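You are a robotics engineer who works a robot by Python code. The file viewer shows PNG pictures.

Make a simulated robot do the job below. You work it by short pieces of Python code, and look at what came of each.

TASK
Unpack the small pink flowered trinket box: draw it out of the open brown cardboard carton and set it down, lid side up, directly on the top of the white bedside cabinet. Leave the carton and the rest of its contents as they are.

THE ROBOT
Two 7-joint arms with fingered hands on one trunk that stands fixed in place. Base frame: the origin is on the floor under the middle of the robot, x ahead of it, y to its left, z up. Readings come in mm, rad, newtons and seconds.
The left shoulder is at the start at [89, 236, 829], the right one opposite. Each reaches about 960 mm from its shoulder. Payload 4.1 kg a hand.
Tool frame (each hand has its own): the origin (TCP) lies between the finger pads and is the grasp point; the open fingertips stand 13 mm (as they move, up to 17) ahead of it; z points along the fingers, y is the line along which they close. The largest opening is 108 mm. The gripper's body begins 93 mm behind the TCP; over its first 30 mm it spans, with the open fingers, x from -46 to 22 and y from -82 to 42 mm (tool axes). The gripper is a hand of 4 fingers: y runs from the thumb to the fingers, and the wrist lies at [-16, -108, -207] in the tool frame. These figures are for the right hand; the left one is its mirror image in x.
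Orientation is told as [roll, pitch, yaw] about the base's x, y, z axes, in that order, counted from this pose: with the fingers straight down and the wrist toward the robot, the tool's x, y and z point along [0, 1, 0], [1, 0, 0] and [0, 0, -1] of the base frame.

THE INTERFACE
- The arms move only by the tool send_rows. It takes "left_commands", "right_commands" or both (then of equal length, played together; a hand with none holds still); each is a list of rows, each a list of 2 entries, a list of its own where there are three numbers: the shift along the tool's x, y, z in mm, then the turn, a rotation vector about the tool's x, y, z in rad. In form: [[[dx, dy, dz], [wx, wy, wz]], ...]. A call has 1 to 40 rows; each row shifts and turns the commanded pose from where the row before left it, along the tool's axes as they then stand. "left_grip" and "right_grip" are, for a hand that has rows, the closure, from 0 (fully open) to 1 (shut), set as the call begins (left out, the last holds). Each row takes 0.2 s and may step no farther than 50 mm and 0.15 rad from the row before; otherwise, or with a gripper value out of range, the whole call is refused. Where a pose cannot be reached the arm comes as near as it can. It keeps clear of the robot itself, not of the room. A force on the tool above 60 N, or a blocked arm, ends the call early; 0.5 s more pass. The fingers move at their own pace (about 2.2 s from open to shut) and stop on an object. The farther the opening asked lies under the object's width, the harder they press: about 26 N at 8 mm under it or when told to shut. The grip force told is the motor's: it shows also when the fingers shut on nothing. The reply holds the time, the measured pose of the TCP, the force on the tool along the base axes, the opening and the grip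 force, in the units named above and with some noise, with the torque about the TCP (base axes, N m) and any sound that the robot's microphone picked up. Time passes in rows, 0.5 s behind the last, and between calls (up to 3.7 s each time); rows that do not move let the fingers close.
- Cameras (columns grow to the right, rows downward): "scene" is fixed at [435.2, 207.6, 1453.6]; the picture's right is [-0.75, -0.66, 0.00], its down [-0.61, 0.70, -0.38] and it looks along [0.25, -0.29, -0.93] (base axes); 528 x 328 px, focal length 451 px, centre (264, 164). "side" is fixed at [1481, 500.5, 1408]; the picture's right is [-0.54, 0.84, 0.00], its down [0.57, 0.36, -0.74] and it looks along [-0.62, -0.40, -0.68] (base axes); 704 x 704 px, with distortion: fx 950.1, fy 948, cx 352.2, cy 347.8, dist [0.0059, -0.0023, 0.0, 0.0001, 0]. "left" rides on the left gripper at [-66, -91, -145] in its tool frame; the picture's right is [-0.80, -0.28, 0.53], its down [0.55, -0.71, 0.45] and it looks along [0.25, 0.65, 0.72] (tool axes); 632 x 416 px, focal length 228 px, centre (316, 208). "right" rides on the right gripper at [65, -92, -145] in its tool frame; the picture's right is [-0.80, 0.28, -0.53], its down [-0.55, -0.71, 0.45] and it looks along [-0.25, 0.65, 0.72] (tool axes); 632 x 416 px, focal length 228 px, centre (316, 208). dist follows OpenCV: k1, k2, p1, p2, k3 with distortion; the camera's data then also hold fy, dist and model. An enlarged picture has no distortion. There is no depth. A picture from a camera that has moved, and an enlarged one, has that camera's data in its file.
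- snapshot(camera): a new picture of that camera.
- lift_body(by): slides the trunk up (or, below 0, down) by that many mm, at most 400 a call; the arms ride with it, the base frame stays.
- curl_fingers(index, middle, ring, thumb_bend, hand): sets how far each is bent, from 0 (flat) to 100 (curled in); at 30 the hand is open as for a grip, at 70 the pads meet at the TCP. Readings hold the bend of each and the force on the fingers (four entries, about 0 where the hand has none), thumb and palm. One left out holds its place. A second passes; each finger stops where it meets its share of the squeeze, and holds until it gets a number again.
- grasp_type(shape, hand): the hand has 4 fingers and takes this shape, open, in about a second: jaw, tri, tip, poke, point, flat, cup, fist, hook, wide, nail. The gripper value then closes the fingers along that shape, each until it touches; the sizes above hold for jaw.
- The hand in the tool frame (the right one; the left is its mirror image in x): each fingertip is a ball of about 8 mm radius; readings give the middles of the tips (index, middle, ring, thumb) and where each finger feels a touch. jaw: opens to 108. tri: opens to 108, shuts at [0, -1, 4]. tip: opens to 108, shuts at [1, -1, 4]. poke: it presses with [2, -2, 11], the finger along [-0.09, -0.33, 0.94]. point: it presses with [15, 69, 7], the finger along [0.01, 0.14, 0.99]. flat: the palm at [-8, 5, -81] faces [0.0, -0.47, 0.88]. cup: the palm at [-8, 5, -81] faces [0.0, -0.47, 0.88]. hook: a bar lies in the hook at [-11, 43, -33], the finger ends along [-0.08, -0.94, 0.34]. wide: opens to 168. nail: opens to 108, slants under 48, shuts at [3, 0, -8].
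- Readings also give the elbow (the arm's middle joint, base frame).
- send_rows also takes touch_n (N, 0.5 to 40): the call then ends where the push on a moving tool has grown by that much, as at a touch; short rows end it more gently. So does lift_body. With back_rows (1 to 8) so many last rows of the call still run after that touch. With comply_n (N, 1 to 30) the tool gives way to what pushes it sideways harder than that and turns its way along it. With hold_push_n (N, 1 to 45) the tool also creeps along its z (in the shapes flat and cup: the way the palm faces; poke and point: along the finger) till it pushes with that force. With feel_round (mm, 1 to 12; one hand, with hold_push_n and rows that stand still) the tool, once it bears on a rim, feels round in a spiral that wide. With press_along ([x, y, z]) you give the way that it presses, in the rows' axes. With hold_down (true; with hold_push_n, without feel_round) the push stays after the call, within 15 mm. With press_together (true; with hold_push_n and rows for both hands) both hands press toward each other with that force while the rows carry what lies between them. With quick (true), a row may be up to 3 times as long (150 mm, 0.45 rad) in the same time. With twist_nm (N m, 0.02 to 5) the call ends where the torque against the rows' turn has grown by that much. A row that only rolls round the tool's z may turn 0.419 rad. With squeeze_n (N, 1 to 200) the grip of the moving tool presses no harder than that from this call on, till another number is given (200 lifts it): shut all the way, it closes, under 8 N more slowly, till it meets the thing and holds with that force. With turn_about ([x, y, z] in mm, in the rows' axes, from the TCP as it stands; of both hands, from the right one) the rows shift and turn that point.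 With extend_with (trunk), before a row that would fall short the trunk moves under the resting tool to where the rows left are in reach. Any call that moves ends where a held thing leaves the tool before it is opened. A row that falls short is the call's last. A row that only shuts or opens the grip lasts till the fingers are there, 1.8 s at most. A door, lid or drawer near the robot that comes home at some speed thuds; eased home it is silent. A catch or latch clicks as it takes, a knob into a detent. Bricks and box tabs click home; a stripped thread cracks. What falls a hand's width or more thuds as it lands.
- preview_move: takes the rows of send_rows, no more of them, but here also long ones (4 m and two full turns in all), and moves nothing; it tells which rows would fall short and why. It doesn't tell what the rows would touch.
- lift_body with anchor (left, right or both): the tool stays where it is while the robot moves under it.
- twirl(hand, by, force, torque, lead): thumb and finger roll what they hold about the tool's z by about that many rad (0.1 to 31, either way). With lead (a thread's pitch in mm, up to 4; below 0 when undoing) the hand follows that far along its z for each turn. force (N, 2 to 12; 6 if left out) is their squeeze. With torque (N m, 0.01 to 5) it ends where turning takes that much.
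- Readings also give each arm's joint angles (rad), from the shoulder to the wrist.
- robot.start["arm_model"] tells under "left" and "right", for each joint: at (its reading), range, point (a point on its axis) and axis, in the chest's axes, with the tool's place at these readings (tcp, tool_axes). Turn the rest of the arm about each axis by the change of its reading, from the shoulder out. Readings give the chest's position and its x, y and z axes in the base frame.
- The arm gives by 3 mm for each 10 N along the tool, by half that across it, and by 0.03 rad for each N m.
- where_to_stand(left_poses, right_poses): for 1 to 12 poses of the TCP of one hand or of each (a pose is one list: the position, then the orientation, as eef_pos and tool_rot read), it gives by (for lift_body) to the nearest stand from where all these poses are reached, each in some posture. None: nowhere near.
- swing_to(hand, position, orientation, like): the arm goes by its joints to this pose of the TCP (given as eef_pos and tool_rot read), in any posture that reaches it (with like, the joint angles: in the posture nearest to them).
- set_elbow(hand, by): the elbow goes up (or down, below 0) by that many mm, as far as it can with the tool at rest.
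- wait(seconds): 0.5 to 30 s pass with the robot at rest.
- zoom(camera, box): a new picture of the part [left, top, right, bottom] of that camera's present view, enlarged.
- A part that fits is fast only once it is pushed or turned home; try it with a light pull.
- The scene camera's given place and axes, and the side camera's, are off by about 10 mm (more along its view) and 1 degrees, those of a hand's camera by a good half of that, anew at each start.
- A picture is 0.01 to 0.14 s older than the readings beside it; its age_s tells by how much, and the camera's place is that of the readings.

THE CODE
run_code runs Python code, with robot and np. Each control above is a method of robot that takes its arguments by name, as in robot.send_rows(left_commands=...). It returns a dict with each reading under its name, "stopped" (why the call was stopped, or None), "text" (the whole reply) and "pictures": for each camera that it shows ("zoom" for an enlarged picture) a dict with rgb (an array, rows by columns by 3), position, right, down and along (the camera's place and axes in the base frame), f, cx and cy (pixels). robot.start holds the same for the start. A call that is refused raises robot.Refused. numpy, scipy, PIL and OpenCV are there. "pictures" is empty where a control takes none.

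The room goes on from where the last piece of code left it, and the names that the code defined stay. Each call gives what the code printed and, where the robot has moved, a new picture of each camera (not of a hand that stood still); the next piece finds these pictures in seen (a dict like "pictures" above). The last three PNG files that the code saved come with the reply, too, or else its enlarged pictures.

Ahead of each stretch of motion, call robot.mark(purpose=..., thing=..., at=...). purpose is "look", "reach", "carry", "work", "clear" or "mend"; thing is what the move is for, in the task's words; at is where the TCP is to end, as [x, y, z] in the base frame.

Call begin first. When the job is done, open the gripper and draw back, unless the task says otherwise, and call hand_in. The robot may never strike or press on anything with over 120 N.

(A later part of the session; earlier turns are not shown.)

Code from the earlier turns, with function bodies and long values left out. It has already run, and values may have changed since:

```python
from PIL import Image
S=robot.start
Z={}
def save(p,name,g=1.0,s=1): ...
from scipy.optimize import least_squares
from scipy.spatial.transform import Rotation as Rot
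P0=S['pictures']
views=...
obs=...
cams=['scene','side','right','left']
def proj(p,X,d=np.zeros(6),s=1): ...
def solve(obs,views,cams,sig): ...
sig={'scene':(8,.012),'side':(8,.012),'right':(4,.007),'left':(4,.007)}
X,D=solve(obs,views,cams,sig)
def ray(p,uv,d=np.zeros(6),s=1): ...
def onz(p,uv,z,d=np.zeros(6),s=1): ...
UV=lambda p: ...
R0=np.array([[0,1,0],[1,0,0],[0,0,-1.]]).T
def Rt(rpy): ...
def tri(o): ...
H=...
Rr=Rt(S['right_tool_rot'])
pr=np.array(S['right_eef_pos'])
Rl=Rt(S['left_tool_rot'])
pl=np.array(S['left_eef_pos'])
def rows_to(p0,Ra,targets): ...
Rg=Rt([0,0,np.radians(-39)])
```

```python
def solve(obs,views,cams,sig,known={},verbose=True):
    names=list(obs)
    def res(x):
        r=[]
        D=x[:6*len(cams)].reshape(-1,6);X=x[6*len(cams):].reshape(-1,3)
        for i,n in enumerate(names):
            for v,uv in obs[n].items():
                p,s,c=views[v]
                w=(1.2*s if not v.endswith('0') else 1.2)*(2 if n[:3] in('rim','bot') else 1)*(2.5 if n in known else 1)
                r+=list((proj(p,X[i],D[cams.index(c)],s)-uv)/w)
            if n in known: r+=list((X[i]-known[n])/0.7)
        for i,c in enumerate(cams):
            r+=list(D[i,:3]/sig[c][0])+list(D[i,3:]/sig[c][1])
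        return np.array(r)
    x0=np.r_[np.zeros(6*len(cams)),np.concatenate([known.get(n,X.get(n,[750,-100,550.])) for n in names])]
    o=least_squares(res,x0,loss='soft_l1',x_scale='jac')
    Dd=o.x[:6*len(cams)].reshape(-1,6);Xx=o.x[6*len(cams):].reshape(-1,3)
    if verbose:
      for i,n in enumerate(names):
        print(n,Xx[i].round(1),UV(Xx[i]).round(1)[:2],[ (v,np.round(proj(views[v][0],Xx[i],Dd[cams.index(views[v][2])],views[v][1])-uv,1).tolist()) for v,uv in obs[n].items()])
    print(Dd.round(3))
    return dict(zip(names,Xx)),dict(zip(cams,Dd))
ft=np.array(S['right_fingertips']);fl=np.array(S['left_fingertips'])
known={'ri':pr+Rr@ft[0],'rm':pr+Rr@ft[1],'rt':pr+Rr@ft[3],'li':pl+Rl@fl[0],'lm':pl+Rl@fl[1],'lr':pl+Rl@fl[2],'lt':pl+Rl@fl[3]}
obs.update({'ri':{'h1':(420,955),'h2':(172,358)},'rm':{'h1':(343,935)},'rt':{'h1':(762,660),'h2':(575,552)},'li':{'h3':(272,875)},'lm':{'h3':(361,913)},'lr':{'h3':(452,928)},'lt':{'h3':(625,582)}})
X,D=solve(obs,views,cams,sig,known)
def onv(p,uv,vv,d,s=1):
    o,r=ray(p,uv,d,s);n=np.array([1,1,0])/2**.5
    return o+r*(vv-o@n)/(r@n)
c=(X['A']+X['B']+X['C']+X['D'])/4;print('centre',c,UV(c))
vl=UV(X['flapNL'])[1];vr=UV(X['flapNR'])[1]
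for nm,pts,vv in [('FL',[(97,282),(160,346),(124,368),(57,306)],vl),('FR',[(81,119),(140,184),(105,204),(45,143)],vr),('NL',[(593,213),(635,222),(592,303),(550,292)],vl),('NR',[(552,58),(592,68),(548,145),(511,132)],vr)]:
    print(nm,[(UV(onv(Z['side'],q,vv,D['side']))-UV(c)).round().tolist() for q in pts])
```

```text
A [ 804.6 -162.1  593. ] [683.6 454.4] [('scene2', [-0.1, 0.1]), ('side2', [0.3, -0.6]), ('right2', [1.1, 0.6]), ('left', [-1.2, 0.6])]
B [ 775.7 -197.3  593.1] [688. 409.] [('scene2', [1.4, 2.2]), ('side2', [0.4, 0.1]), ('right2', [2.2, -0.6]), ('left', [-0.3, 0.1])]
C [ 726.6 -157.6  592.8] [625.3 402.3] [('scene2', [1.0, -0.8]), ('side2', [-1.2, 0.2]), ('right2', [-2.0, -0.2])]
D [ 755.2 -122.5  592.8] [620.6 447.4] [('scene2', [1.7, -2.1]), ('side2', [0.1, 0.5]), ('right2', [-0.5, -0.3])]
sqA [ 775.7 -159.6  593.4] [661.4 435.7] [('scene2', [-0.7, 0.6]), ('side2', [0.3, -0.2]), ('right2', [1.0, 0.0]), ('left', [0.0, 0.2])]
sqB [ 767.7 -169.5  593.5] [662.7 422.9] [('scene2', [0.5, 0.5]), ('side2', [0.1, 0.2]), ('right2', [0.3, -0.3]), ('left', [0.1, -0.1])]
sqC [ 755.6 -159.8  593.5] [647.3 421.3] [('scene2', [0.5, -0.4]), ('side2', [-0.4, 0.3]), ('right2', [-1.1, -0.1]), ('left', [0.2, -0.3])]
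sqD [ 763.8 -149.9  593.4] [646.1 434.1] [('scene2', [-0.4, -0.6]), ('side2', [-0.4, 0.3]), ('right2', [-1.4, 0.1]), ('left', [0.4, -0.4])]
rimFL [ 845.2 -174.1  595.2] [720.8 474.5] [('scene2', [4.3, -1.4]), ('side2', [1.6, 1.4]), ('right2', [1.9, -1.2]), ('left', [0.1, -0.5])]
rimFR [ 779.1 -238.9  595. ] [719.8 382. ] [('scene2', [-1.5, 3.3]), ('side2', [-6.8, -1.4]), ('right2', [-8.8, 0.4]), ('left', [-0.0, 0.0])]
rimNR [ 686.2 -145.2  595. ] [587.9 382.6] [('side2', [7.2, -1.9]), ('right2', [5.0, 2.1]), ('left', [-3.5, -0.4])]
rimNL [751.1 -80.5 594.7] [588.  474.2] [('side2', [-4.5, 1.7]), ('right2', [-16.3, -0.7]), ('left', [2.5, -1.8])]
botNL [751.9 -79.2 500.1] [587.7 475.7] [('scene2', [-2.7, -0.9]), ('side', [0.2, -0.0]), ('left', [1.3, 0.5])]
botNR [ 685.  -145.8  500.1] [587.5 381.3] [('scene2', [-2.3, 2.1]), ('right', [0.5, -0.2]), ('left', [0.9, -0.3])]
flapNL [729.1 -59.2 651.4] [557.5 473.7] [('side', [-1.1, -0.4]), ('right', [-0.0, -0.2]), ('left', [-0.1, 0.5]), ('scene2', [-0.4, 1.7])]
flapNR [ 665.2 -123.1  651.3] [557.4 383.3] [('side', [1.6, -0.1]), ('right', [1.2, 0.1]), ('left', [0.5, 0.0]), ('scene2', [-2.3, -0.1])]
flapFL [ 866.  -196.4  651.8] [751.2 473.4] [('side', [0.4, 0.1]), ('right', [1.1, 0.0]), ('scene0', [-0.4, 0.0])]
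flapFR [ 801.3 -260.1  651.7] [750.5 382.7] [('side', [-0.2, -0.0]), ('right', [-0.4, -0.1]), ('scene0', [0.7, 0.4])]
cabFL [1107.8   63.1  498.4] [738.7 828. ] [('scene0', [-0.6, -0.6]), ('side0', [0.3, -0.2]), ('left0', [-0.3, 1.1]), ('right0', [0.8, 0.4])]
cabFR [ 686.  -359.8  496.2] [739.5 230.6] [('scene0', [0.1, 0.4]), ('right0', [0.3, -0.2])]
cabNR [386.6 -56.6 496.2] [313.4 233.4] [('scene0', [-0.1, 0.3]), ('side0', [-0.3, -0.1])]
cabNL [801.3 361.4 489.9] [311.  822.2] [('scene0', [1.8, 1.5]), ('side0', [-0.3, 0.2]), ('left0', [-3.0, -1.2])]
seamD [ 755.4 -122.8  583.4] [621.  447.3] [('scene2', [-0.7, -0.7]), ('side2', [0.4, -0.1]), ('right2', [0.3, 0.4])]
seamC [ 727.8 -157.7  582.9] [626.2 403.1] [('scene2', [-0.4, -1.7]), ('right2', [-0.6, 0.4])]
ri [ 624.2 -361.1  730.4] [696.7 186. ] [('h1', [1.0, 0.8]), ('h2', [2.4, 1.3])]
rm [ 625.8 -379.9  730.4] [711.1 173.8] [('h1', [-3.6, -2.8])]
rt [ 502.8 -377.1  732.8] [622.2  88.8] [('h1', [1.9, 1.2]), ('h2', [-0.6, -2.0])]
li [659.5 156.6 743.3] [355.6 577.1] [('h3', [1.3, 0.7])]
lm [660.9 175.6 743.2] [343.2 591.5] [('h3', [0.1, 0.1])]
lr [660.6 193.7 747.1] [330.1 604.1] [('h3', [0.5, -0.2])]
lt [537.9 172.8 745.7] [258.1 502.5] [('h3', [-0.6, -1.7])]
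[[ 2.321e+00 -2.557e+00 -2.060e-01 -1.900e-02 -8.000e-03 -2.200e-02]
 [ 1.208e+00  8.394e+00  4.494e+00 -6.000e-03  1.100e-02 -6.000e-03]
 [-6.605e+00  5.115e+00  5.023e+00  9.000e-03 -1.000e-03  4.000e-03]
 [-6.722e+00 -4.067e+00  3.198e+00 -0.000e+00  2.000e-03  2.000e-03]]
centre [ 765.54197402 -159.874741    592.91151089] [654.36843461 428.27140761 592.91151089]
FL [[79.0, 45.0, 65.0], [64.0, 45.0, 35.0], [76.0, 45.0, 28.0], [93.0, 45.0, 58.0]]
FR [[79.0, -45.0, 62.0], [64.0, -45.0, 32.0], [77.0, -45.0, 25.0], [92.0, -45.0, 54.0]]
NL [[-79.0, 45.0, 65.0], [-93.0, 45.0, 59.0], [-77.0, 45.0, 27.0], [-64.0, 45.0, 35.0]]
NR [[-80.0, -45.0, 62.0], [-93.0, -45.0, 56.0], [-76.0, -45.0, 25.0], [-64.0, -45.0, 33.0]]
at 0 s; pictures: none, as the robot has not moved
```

```python
from scipy.interpolate import CubicSpline
def smooth(p0,Ra,way,Rb,n,rot_end=1.0):
    pts=np.array([p0]+list(way),float)
    s=np.r_[0,np.cumsum(np.linalg.norm(np.diff(pts,axis=0),axis=1))]
    if len(pts)>2:
        from scipy.interpolate import PchipInterpolator
        f=PchipInterpolator(s/s[-1],pts)
    else: f=lambda t:pts[0]+(pts[1]-pts[0])*t
    w=Rot.from_matrix(Ra.T@Rb).as_rotvec();T=[]
    for i in range(1,n+1):
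        t=i/n;e=0.35*t+0.65*(3*t*t-2*t**3)
        T.append((f(e),Ra@Rot.from_rotvec(w*min(1,e/rot_end)).as_matrix()))
    return rows_to(p0,Ra,T)
def pose(r): return np.array(r['left_eef_pos']),Rt(r['left_tool_rot'])
def show(r):
    print('stopped',r['stopped'])
    for k in r:
        if k.startswith('left_') or k in('time','chest position'): print(k,r[k])
    for l in r['text'].splitlines():
        if 'sound' in l or 'short' in l or 'touch' in l: print(l)
Rg=Rt([0,-0.07,np.radians(-39.5)])
hov=np.array([761,-165.5,682])
rows=smooth(pl,Rl,[[700,-40,730],[750,-142,705],hov],Rg,14,0.9)
print(robot.preview_move(left_commands=rows)['text'],max(np.linalg.norm(r[0]) for r in rows))
robot.mark(purpose='reach',thing='pink flowered trinket box',at=[761,-165.5,574])
r=robot.send_rows(left_commands=rows,left_grip=0.31)
show(r)
```

```text
every row is in reach
left fingertips at the last pose, as now bent (base frame): [[802.0, -209.0, 684.0], [815.0, -195.0, 684.0], [826.0, -181.0, 688.0], [718.0, -120.0, 678.0]] 35.72815888273919
stopped None
time 3.9
left_eef_pos [761.6, -163.1, 683.6]
left_tool_rot [0.001, -0.074, -0.689]
left_contact_force [-0.1, -0.2, -0.1]
left_torque [-0.01, -0.02, 0.01]
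left_gripper_width 73.8
left_grip_force 0.0
left_shape jaw
left_bend [42.0, 42.0, 42.0, 43.0]
left_finger forces [0.0, 0.1, 0.0, 0.0, 0.0, 0.0]
left_fingertips [[-8.6, 45.2, 4.0], [10.2, 44.1, 3.6], [27.0, 46.0, -0.4], [4.9, -45.1, 2.4]]
left_joint angles [1.445, 0.227, -0.974, 1.213, 0.967, -1.168, 0.536]
left_elbow [474.2, 192.4, 795.5]
chest position [3.7, -1.5, 823.1]
at 4 s; pictures: scene, left, side
```

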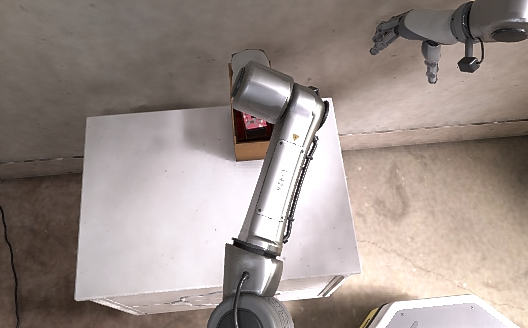

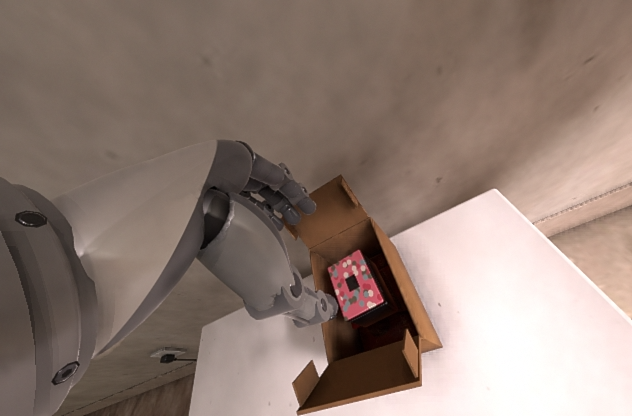

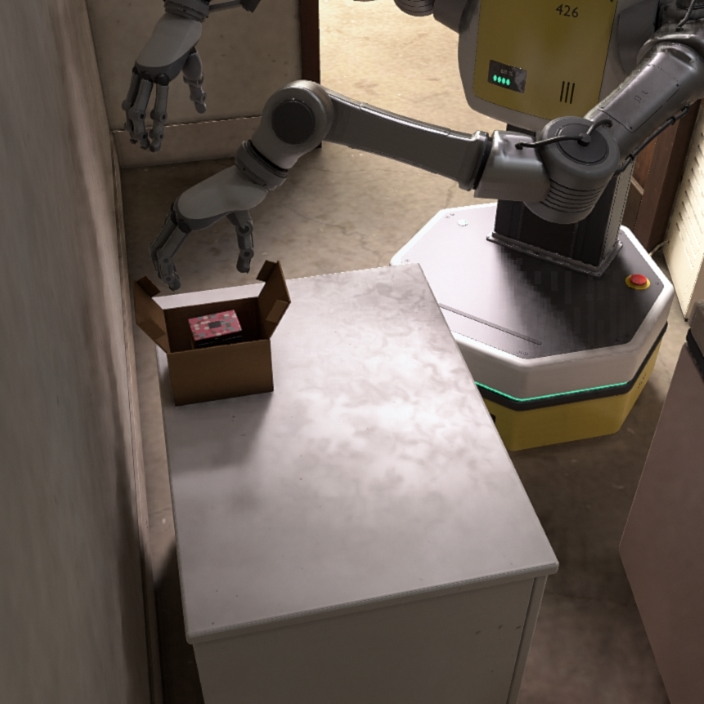

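```python
r1=r
Z['l1']=robot.zoom(camera='left',box=[255,165,455,365])['pictures']['zoom']
Z['s1']=robot.zoom(camera='side',box=[130,190,300,360])['pictures']['zoom']
r1=robot.wait(seconds=0.5) if False else r1
p1,R1=pose(r1)
from PIL import ImageDraw
def overlay(p,d,pts,name,g=0.6,s=2):
    a=(255*(p['rgb']/255.)**g).astype(np.uint8);im=Image.fromarray(a);im=im.resize((int(im.width*s),int(im.height*s)),Image.LANCZOS)
    dr=ImageDraw.Draw(im)
    for q in pts:
        u,v=proj(p,q,d,s);dr.ellipse([u-2,v-2,u+2,v+2],fill=(0,255,0))
    im.save(name)
tips=[p1+R1@t for t in np.array(r1['left_fingertips'])]
pts=[X[k] for k in ['A','B','C','D','sqA','sqB','sqC','sqD','rimFL','rimFR','rimNL','rimNR']]+tips
overlay(Z['l1'],np.zeros(6),pts,'a.png',s=2.5);overlay(Z['s1'],D['side'],pts,'b.png',s=1.5)
print({a:b for a,b in Z['l1'].items() if a!='rgb'})
print(R1.T@(Z['l1']['position']-p1), Rl.T@(P0['left']['position']-pl))
for q in pts: print(q.round(1),proj(Z['l1'],q,np.zeros(6),2.5).round(),proj(Z['s1'],q,D['side'],1.5).round())
```

```text
{'position': array([ 640.7, -148.6,  820.5]), 'right': array([-0.6969, -0.4586, -0.5515]), 'down': array([-0.1663,  0.8513, -0.4977]), 'along': array([ 0.6977, -0.2551, -0.6695]), 'f': 474.1, 'cx': 234.9, 'cy': 89.4, 'age_s': 0.035}
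[ -65.52763269  -92.1371746  -144.1719127 ] [ -63.35555156  -91.78901681 -144.4801387 ]
[ 804.6 -162.1  593. ] [664. 550.] [402. 935.]
[ 775.7 -197.3  593.1] [833. 449.] [360. 802.]
[ 726.6 -157.6  592.8] [973. 728.] [646. 744.]
[ 755.2 -122.5  592.8] [765. 835.] [695. 873.]
[ 775.7 -159.6  593.4] [759. 610.] [497. 862.]
[ 767.7 -169.5  593.5] [810. 580.] [484. 825.]
[ 755.6 -159.8  593.5] [841. 649.] [555. 810.]
[ 763.8 -149.9  593.4] [786. 679.] [568. 848.]
[ 845.2 -174.1  595.2] [561. 446.] [ 230. 1016.]
[ 779.1 -238.9  595. ] [891. 278.] [202. 739.]
[751.1 -80.5 594.7] [ 679. 1078.] [865. 924.]
[ 686.2 -145.2  595. ] [1181.  925.] [801. 658.]
[ 791.2 -198.6  682.9] [553. 229.] [257. 505.]
[ 802.2 -183.4  683.3] [471. 289.] [279. 556.]
[ 814.2 -171.4  687.4] [384. 322.] [283. 590.]
[ 730.1 -130.8  677.9] [650. 774.] [705. 480.]
at 4 s; pictures: a.png, b.png
```

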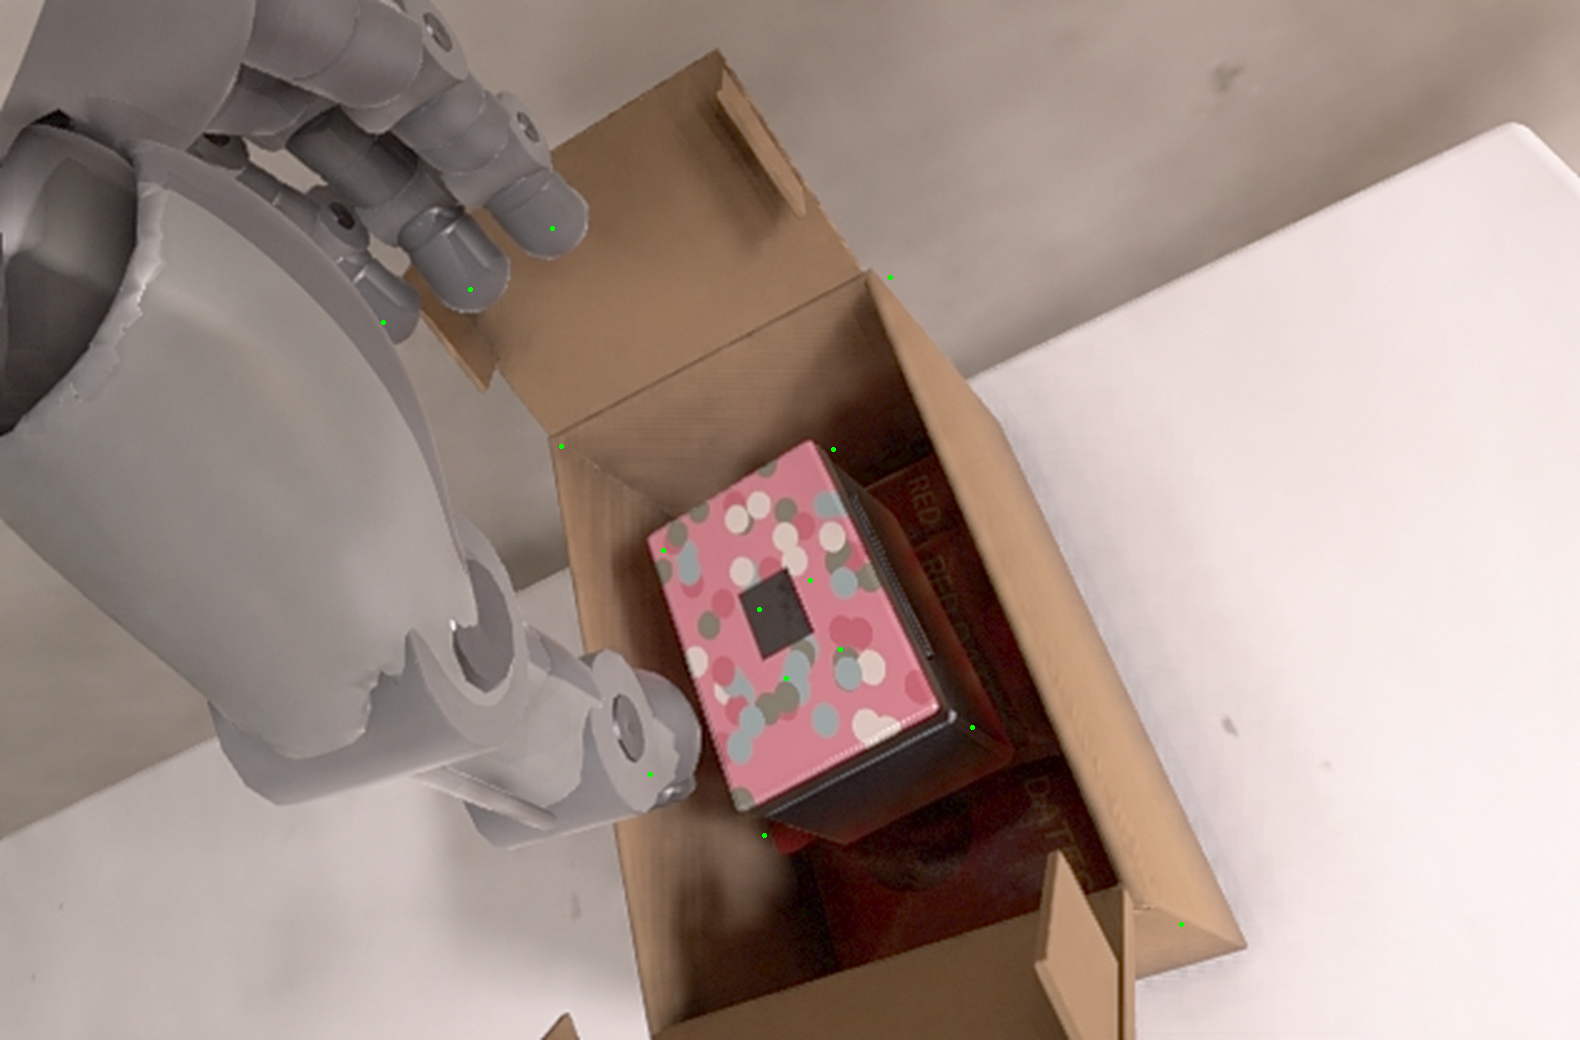

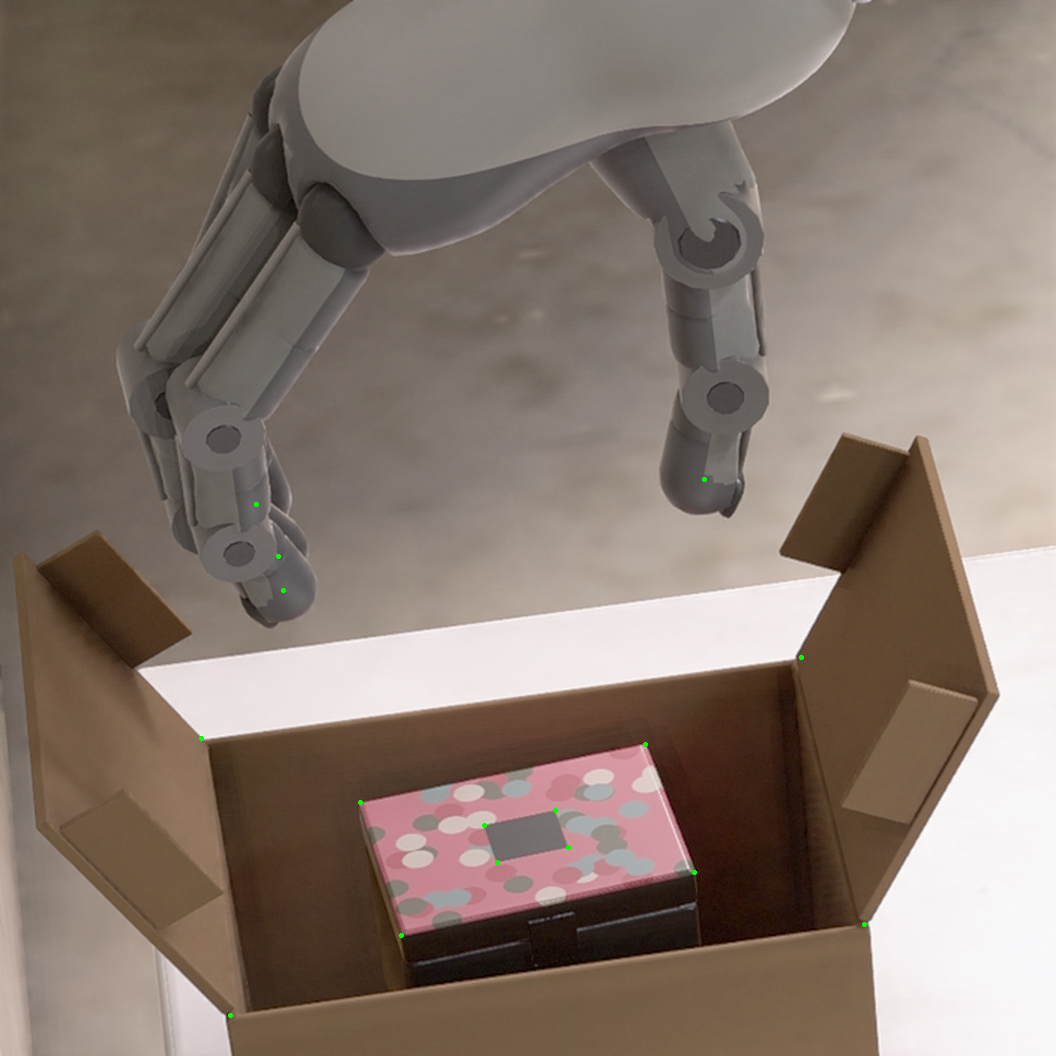

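```python
views['l1']=(Z['l1'],2.5,'left');views['s1']=(Z['s1'],1.5,'side')
new={'A':(647,538),'B':(811,440),'C':(939,708),'D':(741,811),'sqA':(738,597),'sqB':(787,568),'sqC':(814,632),'sqD':(763,660),'rimFL':(549,438),'rimFR':(872,268),'flapFR':(719,49),'botNR':(1247,946),'seamC':(953,716)}
for k,v in new.items(): obs[k]['l1']=v
obs.update({'i1':{'l1':(548,220)},'m1':{'l1':(470,273)},'r1':{'l1':(387,310),'s1':(283,590)},'t1':{'s1':(700,479)}})
known.update({'i1':tips[0],'m1':tips[1],'r1':tips[2],'t1':tips[3]})
# offsets expressed in the camera's own axes so that they ride with the hand
def proj(p,X,d=np.zeros(6),s=1):
    R=np.array([p['right'],p['down'],p['along']])
    v=(np.asarray(X,float)-p['position'])@R.T-d[:3]
    v=v@Rot.from_rotvec(d[3:]).as_matrix()
    return np.stack([v[...,0]/v[...,2]*p['f']+p['cx'],v[...,1]/v[...,2]*p['f']+p['cy']],-1)*s
def ray(p,uv,d=np.zeros(6),s=1):
    R=np.array([p['right'],p['down'],p['along']])
    v=np.array([(uv[0]/s-p['cx'])/p['f'],(uv[1]/s-p['cy'])/p['f'],1])@Rot.from_rotvec(d[3:]).as_matrix().T@R
    return p['position']+d[:3]@R,v/np.linalg.norm(v)
X,D=solve(obs,views,cams,sig,known)
c=(X['A']+X['B']+X['C']+X['D'])/4;print('centre',c,UV(c))
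for a,b in [('A','B'),('D','C'),('A','D'),('B','C')]:
    d=X[a]-X[b];print(a,b,np.linalg.norm(d).round(1),np.degrees(np.arctan2(d[1],d[0])).round(1))
# finger backs, from the side view
for nm,uv,x in [('mPIPback',(117,360),10),('mDIPback',(173,525),10),('rDIPback',(201,555),28),('rPIPback',(181,440),33),('thumbIP',(768,397),5),('thumbMCP',(764,242),3)]:
    o,d=ray(Z['s1'],uv,D['side'],1.5);o=R1.T@(o-p1);d=R1.T@d;print(nm,(o+d*(x-o[0])/d[0]).round(1))
```

```text
A [ 805.7 -160.6  594.3] [683.3 456.2] [('scene2', [-0.0, 0.4]), ('side2', [0.1, -0.7]), ('right2', [1.0, 0.7]), ('left', [-1.1, 0.6]), ('l1', [-0.6, 0.1])]
B [ 776.7 -195.8  594.4] [687.7 410.8] [('scene2', [1.3, 2.5]), ('side2', [0.4, 0.0]), ('right2', [2.0, -0.5]), ('left', [-0.2, 0.3]), ('l1', [-0.4, -0.5])]
C [ 727.8 -156.1  594.2] [625.  404.2] [('scene2', [0.7, -0.9]), ('side2', [-0.9, 0.4]), ('right2', [-2.1, -0.6]), ('l1', [1.2, -0.9])]
D [ 756.4 -121.1  594.1] [620.4 449.2] [('scene2', [1.8, -2.2]), ('side2', [0.2, 0.4]), ('right2', [-0.2, -0.1]), ('l1', [-0.4, 0.6])]
sqA [ 776.8 -158.1  594.8] [661.1 437.5] [('scene2', [-0.7, 0.8]), ('side2', [0.5, -0.1]), ('right2', [0.7, 0.0]), ('left', [0.1, 0.3]), ('l1', [-0.2, -1.7])]
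sqB [ 768.8 -168.   594.9] [662.4 424.8] [('scene2', [0.4, 0.7]), ('side2', [0.3, 0.2]), ('right2', [0.1, -0.4]), ('left', [0.1, -0.0]), ('l1', [0.0, -1.6])]
sqC [ 756.7 -158.3  594.9] [647.  423.2] [('scene2', [0.3, -0.5]), ('side2', [-0.4, 0.4]), ('right2', [-0.9, -0.4]), ('left', [0.1, -0.3]), ('l1', [1.2, 0.2])]
sqD [ 764.9 -148.4  594.7] [645.8 435.9] [('scene2', [-0.4, -0.6]), ('side2', [-0.5, 0.3]), ('right2', [-1.1, 0.1]), ('left', [0.4, -0.5]), ('l1', [0.0, 1.0])]
rimFL [ 846.2 -172.6  596.6] [720.4 476.3] [('scene2', [4.4, -0.7]), ('side2', [1.4, 1.3]), ('right2', [1.7, -1.2]), ('left', [0.2, -0.4]), ('l1', [-0.8, -0.5])]
rimFR [ 780.2 -237.6  596.3] [719.7 383.7] [('scene2', [-1.3, 3.0]), ('side2', [-8.5, -1.8]), ('right2', [-7.2, 1.3]), ('left', [0.3, -0.1]), ('l1', [-3.9, 4.2])]
rimNR [ 687.3 -143.7  596.3] [587.6 384.4] [('side2', [7.6, -1.8]), ('right2', [4.9, 2.2]), ('left', [-3.5, -0.5])]
rimNL [752.3 -79.1 596.2] [587.9 476. ] [('side2', [-4.2, 1.8]), ('right2', [-15.9, -0.7]), ('left', [2.6, -2.0])]
botNL [753.1 -77.6 501.8] [587.4 477.6] [('scene2', [-2.2, -1.3]), ('side', [0.4, 0.1]), ('left', [1.4, 0.2])]
botNR [ 686.3 -144.2  501.5] [587.3 383.3] [('scene2', [-2.4, 1.8]), ('right', [0.5, -0.2]), ('left', [0.6, -0.4]), ('l1', [1.0, -0.1])]
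flapNL [730.3 -57.8 652.7] [557.3 475.5] [('side', [-0.7, -0.4]), ('right', [0.1, -0.1]), ('left', [-0.0, 0.4]), ('scene2', [-0.6, 1.5])]
flapNR [ 666.3 -121.7  652.5] [557.2 385.1] [('side', [2.0, -0.1]), ('right', [1.1, 0.2]), ('left', [0.4, 0.1]), ('scene2', [-2.6, -0.4])]
flapFL [ 867.  -194.9  653. ] [750.8 475.3] [('side', [0.3, 0.1]), ('right', [0.9, 0.0]), ('scene0', [-0.4, 0.2])]
flapFR [ 802.3 -258.6  652.9] [750.2 384.5] [('side', [-0.3, -0.1]), ('right', [-0.4, -0.0]), ('scene0', [0.7, 0.5]), ('l1', [-0.2, 0.5])]
cabFL [1108.7   64.6  500.7] [738.3 829.7] [('scene0', [-0.4, -0.5]), ('side0', [0.2, -0.2]), ('left0', [-0.3, 1.0]), ('right0', [0.8, 0.3])]
cabFR [ 687.  -358.   497.7] [738.9 232.7] [('scene0', [0.1, 0.4]), ('right0', [0.3, -0.1])]
cabNR [387.9 -55.1 497.7] [313.2 235.3] [('scene0', [-0.0, 0.1]), ('side0', [-0.1, -0.0])]
cabNL [802.4 362.1 491.8] [311.3 823.4] [('scene0', [2.4, 1.3]), ('side0', [-0.2, 0.2]), ('left0', [-2.8, -1.4])]
seamD [ 756.5 -121.4  584.8] [620.8 449.1] [('scene2', [-0.6, -0.9]), ('side2', [0.6, -0.1]), ('right2', [0.4, 0.3])]
seamC [ 728.9 -156.2  584.2] [625.9 405. ] [('scene2', [-0.7, -1.7]), ('right2', [-0.8, 0.4]), ('l1', [0.2, -0.5])]
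ri [ 624.2 -361.   730.3] [696.7 186.1] [('h1', [0.1, 0.6]), ('h2', [5.8, 2.3])]
rm [ 625.7 -379.8  730.3] [711.  173.9] [('h1', [-4.5, -3.2])]
rt [ 502.8 -377.   732.7] [622.1  89. ] [('h1', [1.0, 1.4]), ('h2', [2.4, -1.9])]
li [659.5 156.7 743.3] [355.5 577.1] [('h3', [0.6, 0.8])]
lm [660.8 175.7 743.2] [343.1 591.5] [('h3', [-0.6, 0.3])]
lr [660.6 193.8 747.1] [330.1 604.2] [('h3', [-0.1, 0.0])]
lt [537.8 172.9 745.7] [258.  502.5] [('h3', [-1.4, -1.3])]
i1 [ 791.1 -198.7  683. ] [699.9 418.9] [('l1', [-0.9, 1.7])]
m1 [ 802.2 -183.6  683.3] [697.1 437.4] [('l1', [-1.8, 6.5])]
r1 [ 814.1 -171.4  687.3] [696.9 454.4] [('l1', [-2.4, 2.6]), ('s1', [-0.9, -0.5])]
t1 [ 730.3 -131.   677.9] [609.  423.7] [('s1', [2.3, 0.3])]
[[-2.310e-01 -3.185e+00 -3.930e-01  2.000e-02  1.200e-02  1.900e-02]
 [ 5.950e+00  8.870e-01 -7.157e+00  1.300e-02  6.000e-03  3.000e-03]
 [-3.570e+00 -2.162e+00 -9.225e+00  7.000e-03 -9.000e-03  4.000e-03]
 [ 1.410e+00  7.110e-01 -7.815e+00 -2.000e-03 -0.000e+00 -1.000e-03]]
centre [ 766.6447634  -158.39365415  594.26604787] [654.1009379  430.09848401 594.26604787]
A B 45.6 50.6
D C 45.2 50.8
A D 63.2 -38.7
B C 63.0 -39.0
mPIPback [ 10.   72.8 -48.2]
mDIPback [10.  64.4 -7.1]
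rDIPback [ 28.   61.6 -12.2]
rPIPback [ 33.   64.5 -43.8]
thumbIP [  5.  -58.7 -16.4]
thumbMCP [  3.  -58.1 -53. ]
at 4 s; pictures: none, as the robot has not moved
```

```python
yaw=np.radians(-39.0)
Rg=Rt([0,-0.105,yaw])
ex=np.array([-np.sin(yaw),np.cos(yaw),0]);ey=np.array([np.cos(yaw),np.sin(yaw),0])
g=np.array([c[0],c[1],573.])-8*ex-0.5*ey
pre=g+[0,0,41]
robot.mark(purpose='reach',thing='pink flowered trinket box',at=g.round(1).tolist())
r2=robot.send_rows(left_commands=smooth(p1,R1,[pre],Rg,6),left_grip=0.35)
show(r2);print(pre)
p2,R2=pose(r2)
Z['l2']=robot.zoom(camera='left',box=[255,165,455,365])['pictures']['zoom']
Z['s2']=robot.zoom(camera='side',box=[140,240,290,390])['pictures']['zoom']
tips2=[p2+R2@t for t in np.array(r2['left_fingertips'])]
pts=[X[k] for k in ['A','B','C','D','sqA','sqB','sqC','sqD','rimFL','rimFR','rimNL','rimNR']]+tips2
overlay(Z['l2'],D['left'],pts,'a.png',s=2.5);overlay(Z['s2'],D['side'],pts,'b.png',s=1.5)
for t in tips2: print(((t-c)@ex).round(1),((t-c)@ey).round(1),t[2].round(1))
```

```text
stopped None
time 5.5
left_eef_pos [760.4, -164.0, 614.9]
left_tool_rot [0.001, -0.096, -0.684]
left_contact_force [-0.9, -0.6, 0.2]
left_torque [-0.03, 0.03, -0.02]
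left_gripper_width 70.4
left_grip_force 0.2
left_shape jaw
left_bend [44.0, 44.0, 44.0, 44.0]
left_finger forces [0.1, 0.0, 0.0, 0.0, 0.0, 0.0]
left_fingertips [[-8.9, 43.2, 4.2], [9.8, 42.6, 3.4], [27.1, 43.6, 0.0], [6.2, -42.5, 3.2]]
left_joint angles [1.328, 0.206, -1.018, 1.227, 0.853, -1.075, 0.569]
left_elbow [461.3, 193.3, 749.1]
chest position [3.7, -1.5, 823.1]
[ 761.22162729 -164.29616164  614.        ]
-17.3 42.0 614.9
1.4 41.4 615.6
18.7 42.2 619.1
-1.9 -43.3 607.6
at 6 s; pictures: scene, left, side, a.png, b.png
```

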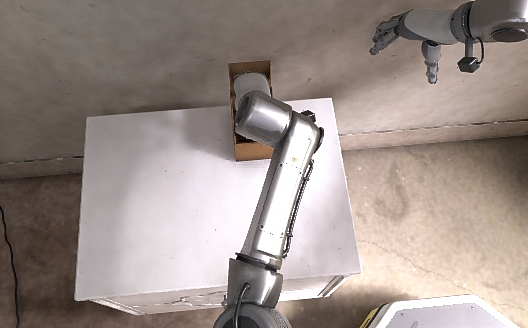

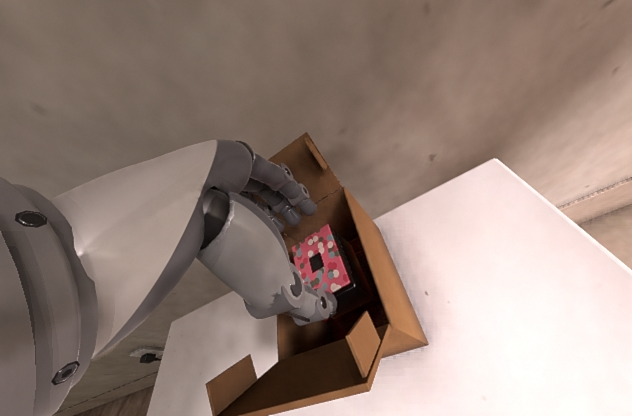

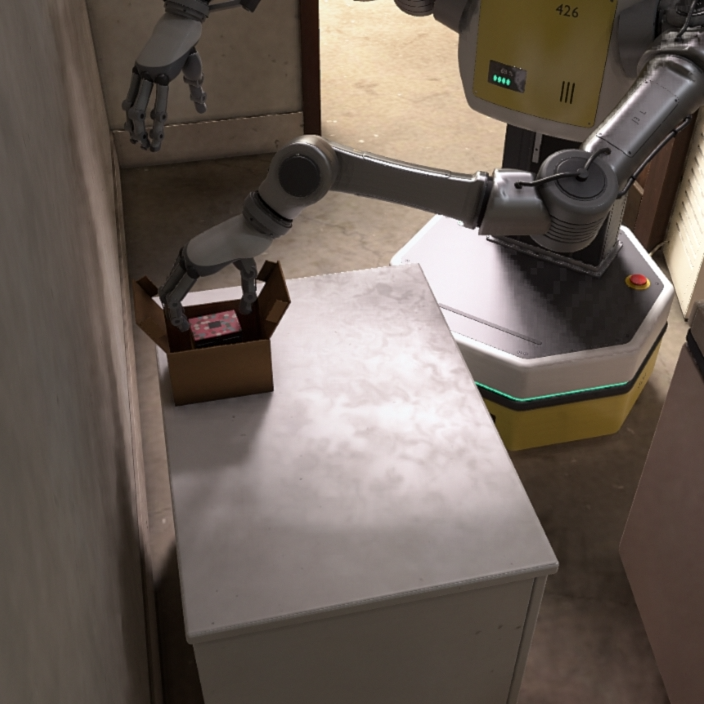

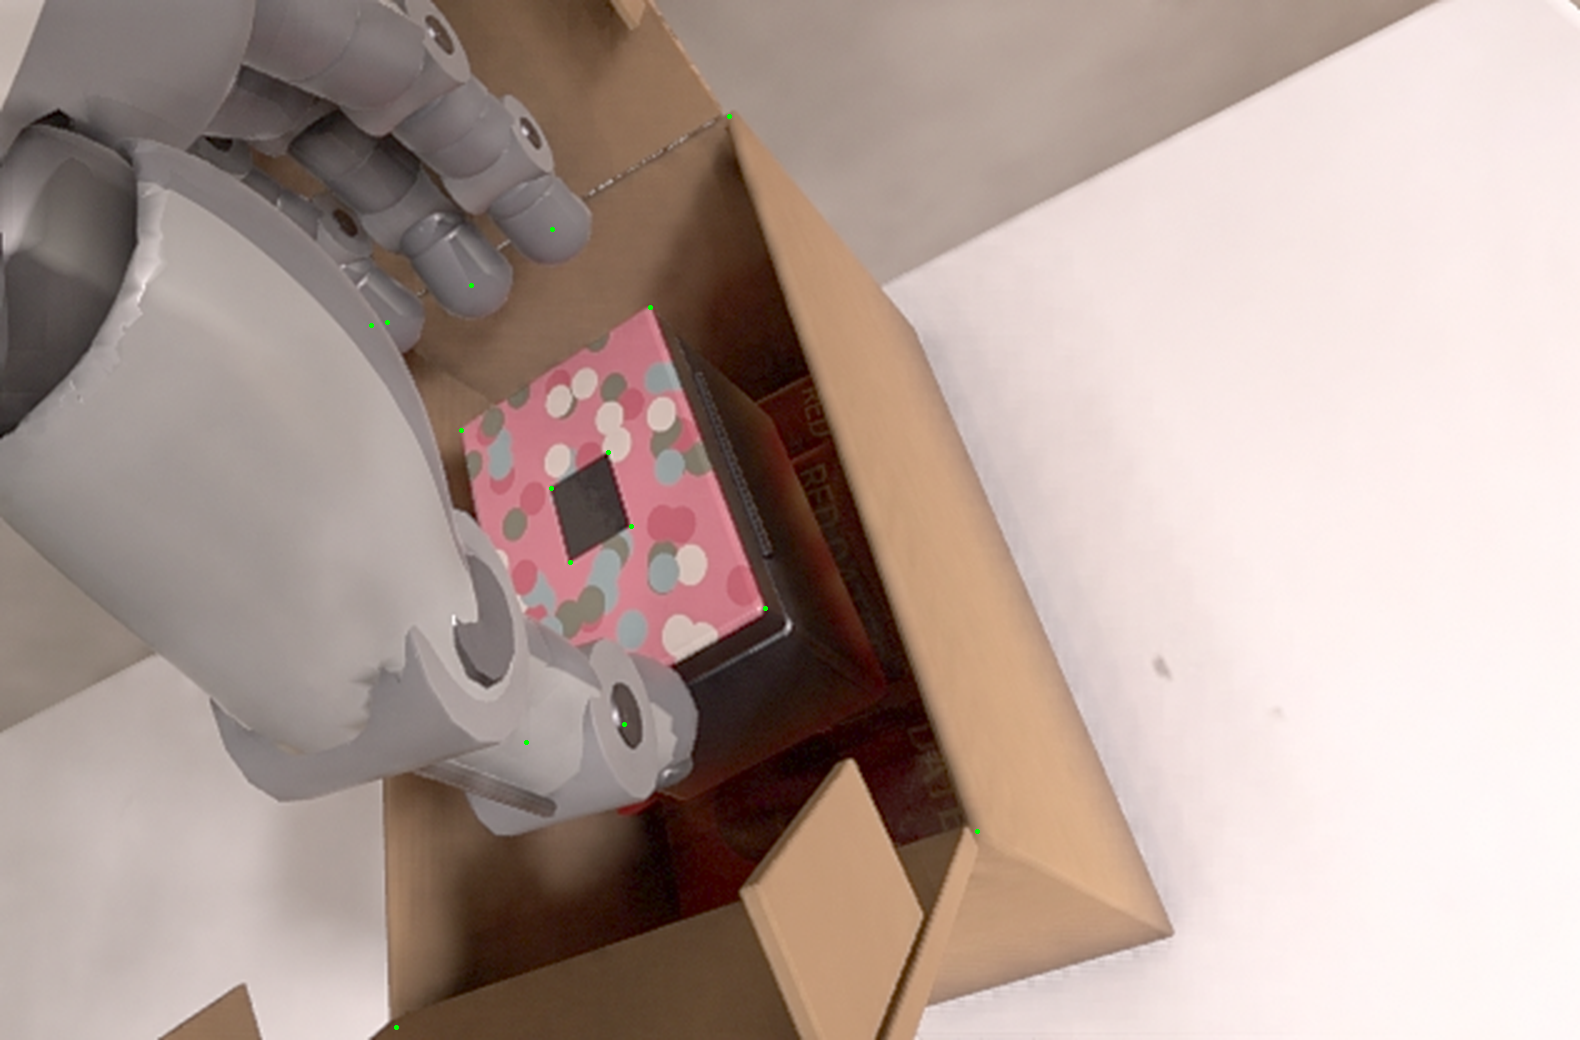

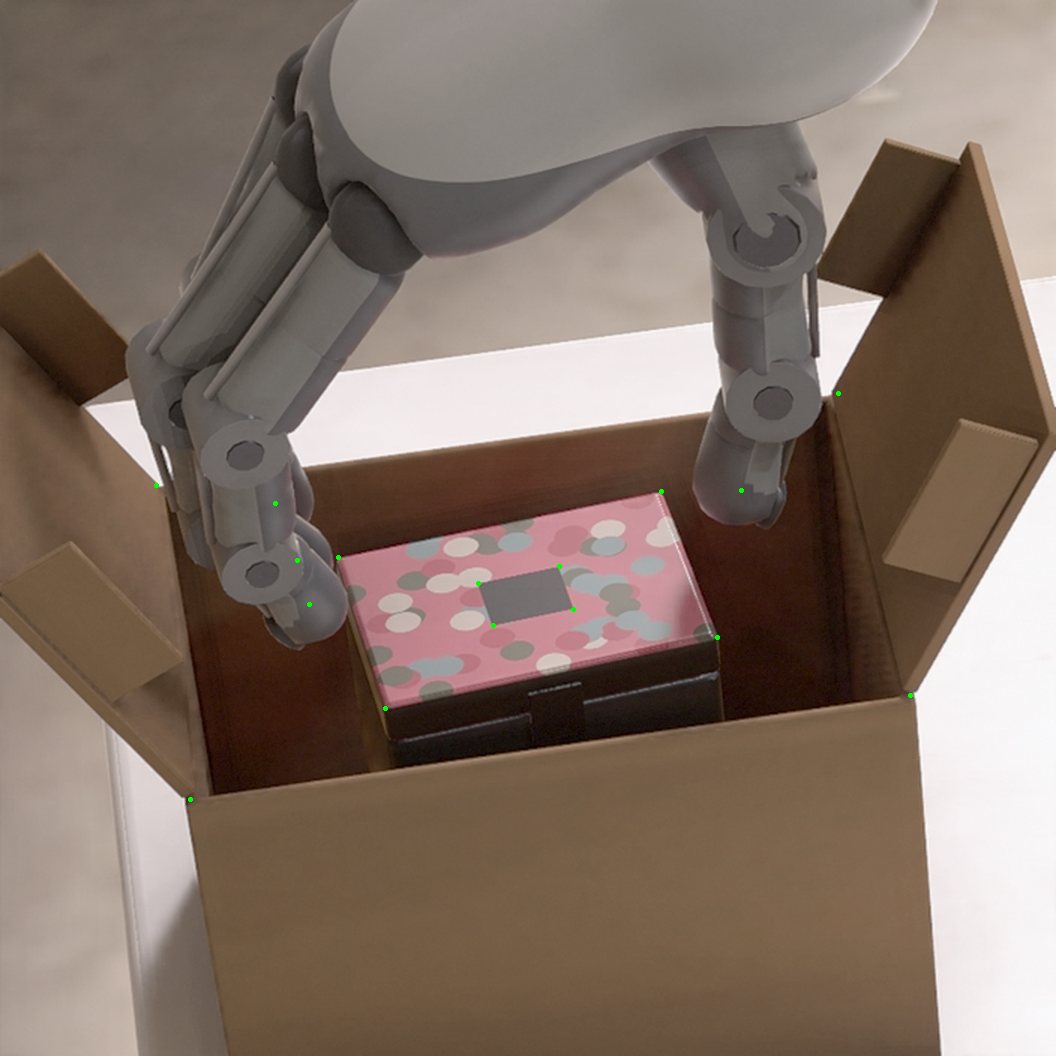

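```python
d=np.array([0,0,573.5-p2[2]])+0.4*ey
rows=smooth(p2,R2,[p2+d],R2,8)
r3=robot.send_rows(left_commands=rows,touch_n=4)
show(r3);p3,R3=pose(r3)
Z['s3']=robot.zoom(camera='side',box=[140,260,290,410])['pictures']['zoom']
Z['l3']=robot.zoom(camera='left',box=[230,130,450,380])['pictures']['zoom']
tips3=[p3+R3@t for t in np.array(r3['left_fingertips'])]
pts=[X[k] for k in ['A','B','C','D','rimFL','rimFR','rimNL','rimNR']]+tips3
overlay(Z['l3'],D['left'],pts,'a.png',s=2);overlay(Z['s3'],D['side'],pts,'b.png',s=1.5)
for t in tips3: print(((t-c)@ex).round(1),((t-c)@ey).round(1),t[2].round(1))
```

```text
stopped None
time 7.8
left_eef_pos [761.3, -165.3, 573.0]
left_tool_rot [-0.001, -0.096, -0.684]
left_contact_force [-0.1, 0.0, -0.3]
left_torque [-0.01, -0.01, -0.01]
left_gripper_width 70.4
left_grip_force 0.1
left_shape jaw
left_bend [44.0, 44.0, 44.0, 44.0]
left_finger forces [0.0, 0.0, 0.0, 0.0, 0.0, 0.0]
left_fingertips [[-8.9, 43.2, 4.2], [9.8, 42.6, 3.4], [27.1, 43.6, 0.0], [6.2, -42.5, 3.2]]
left_joint angles [1.276, 0.182, -1.042, 1.19, 0.81, -1.019, 0.562]
left_elbow [458.4, 193.0, 725.9]
chest position [3.6, -1.5, 823.1]
-17.8 43.6 573.0
0.9 43.0 573.7
18.2 43.7 577.2
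-2.4 -41.8 565.7
at 8 s; pictures: scene, left, side, a.png, b.png
```

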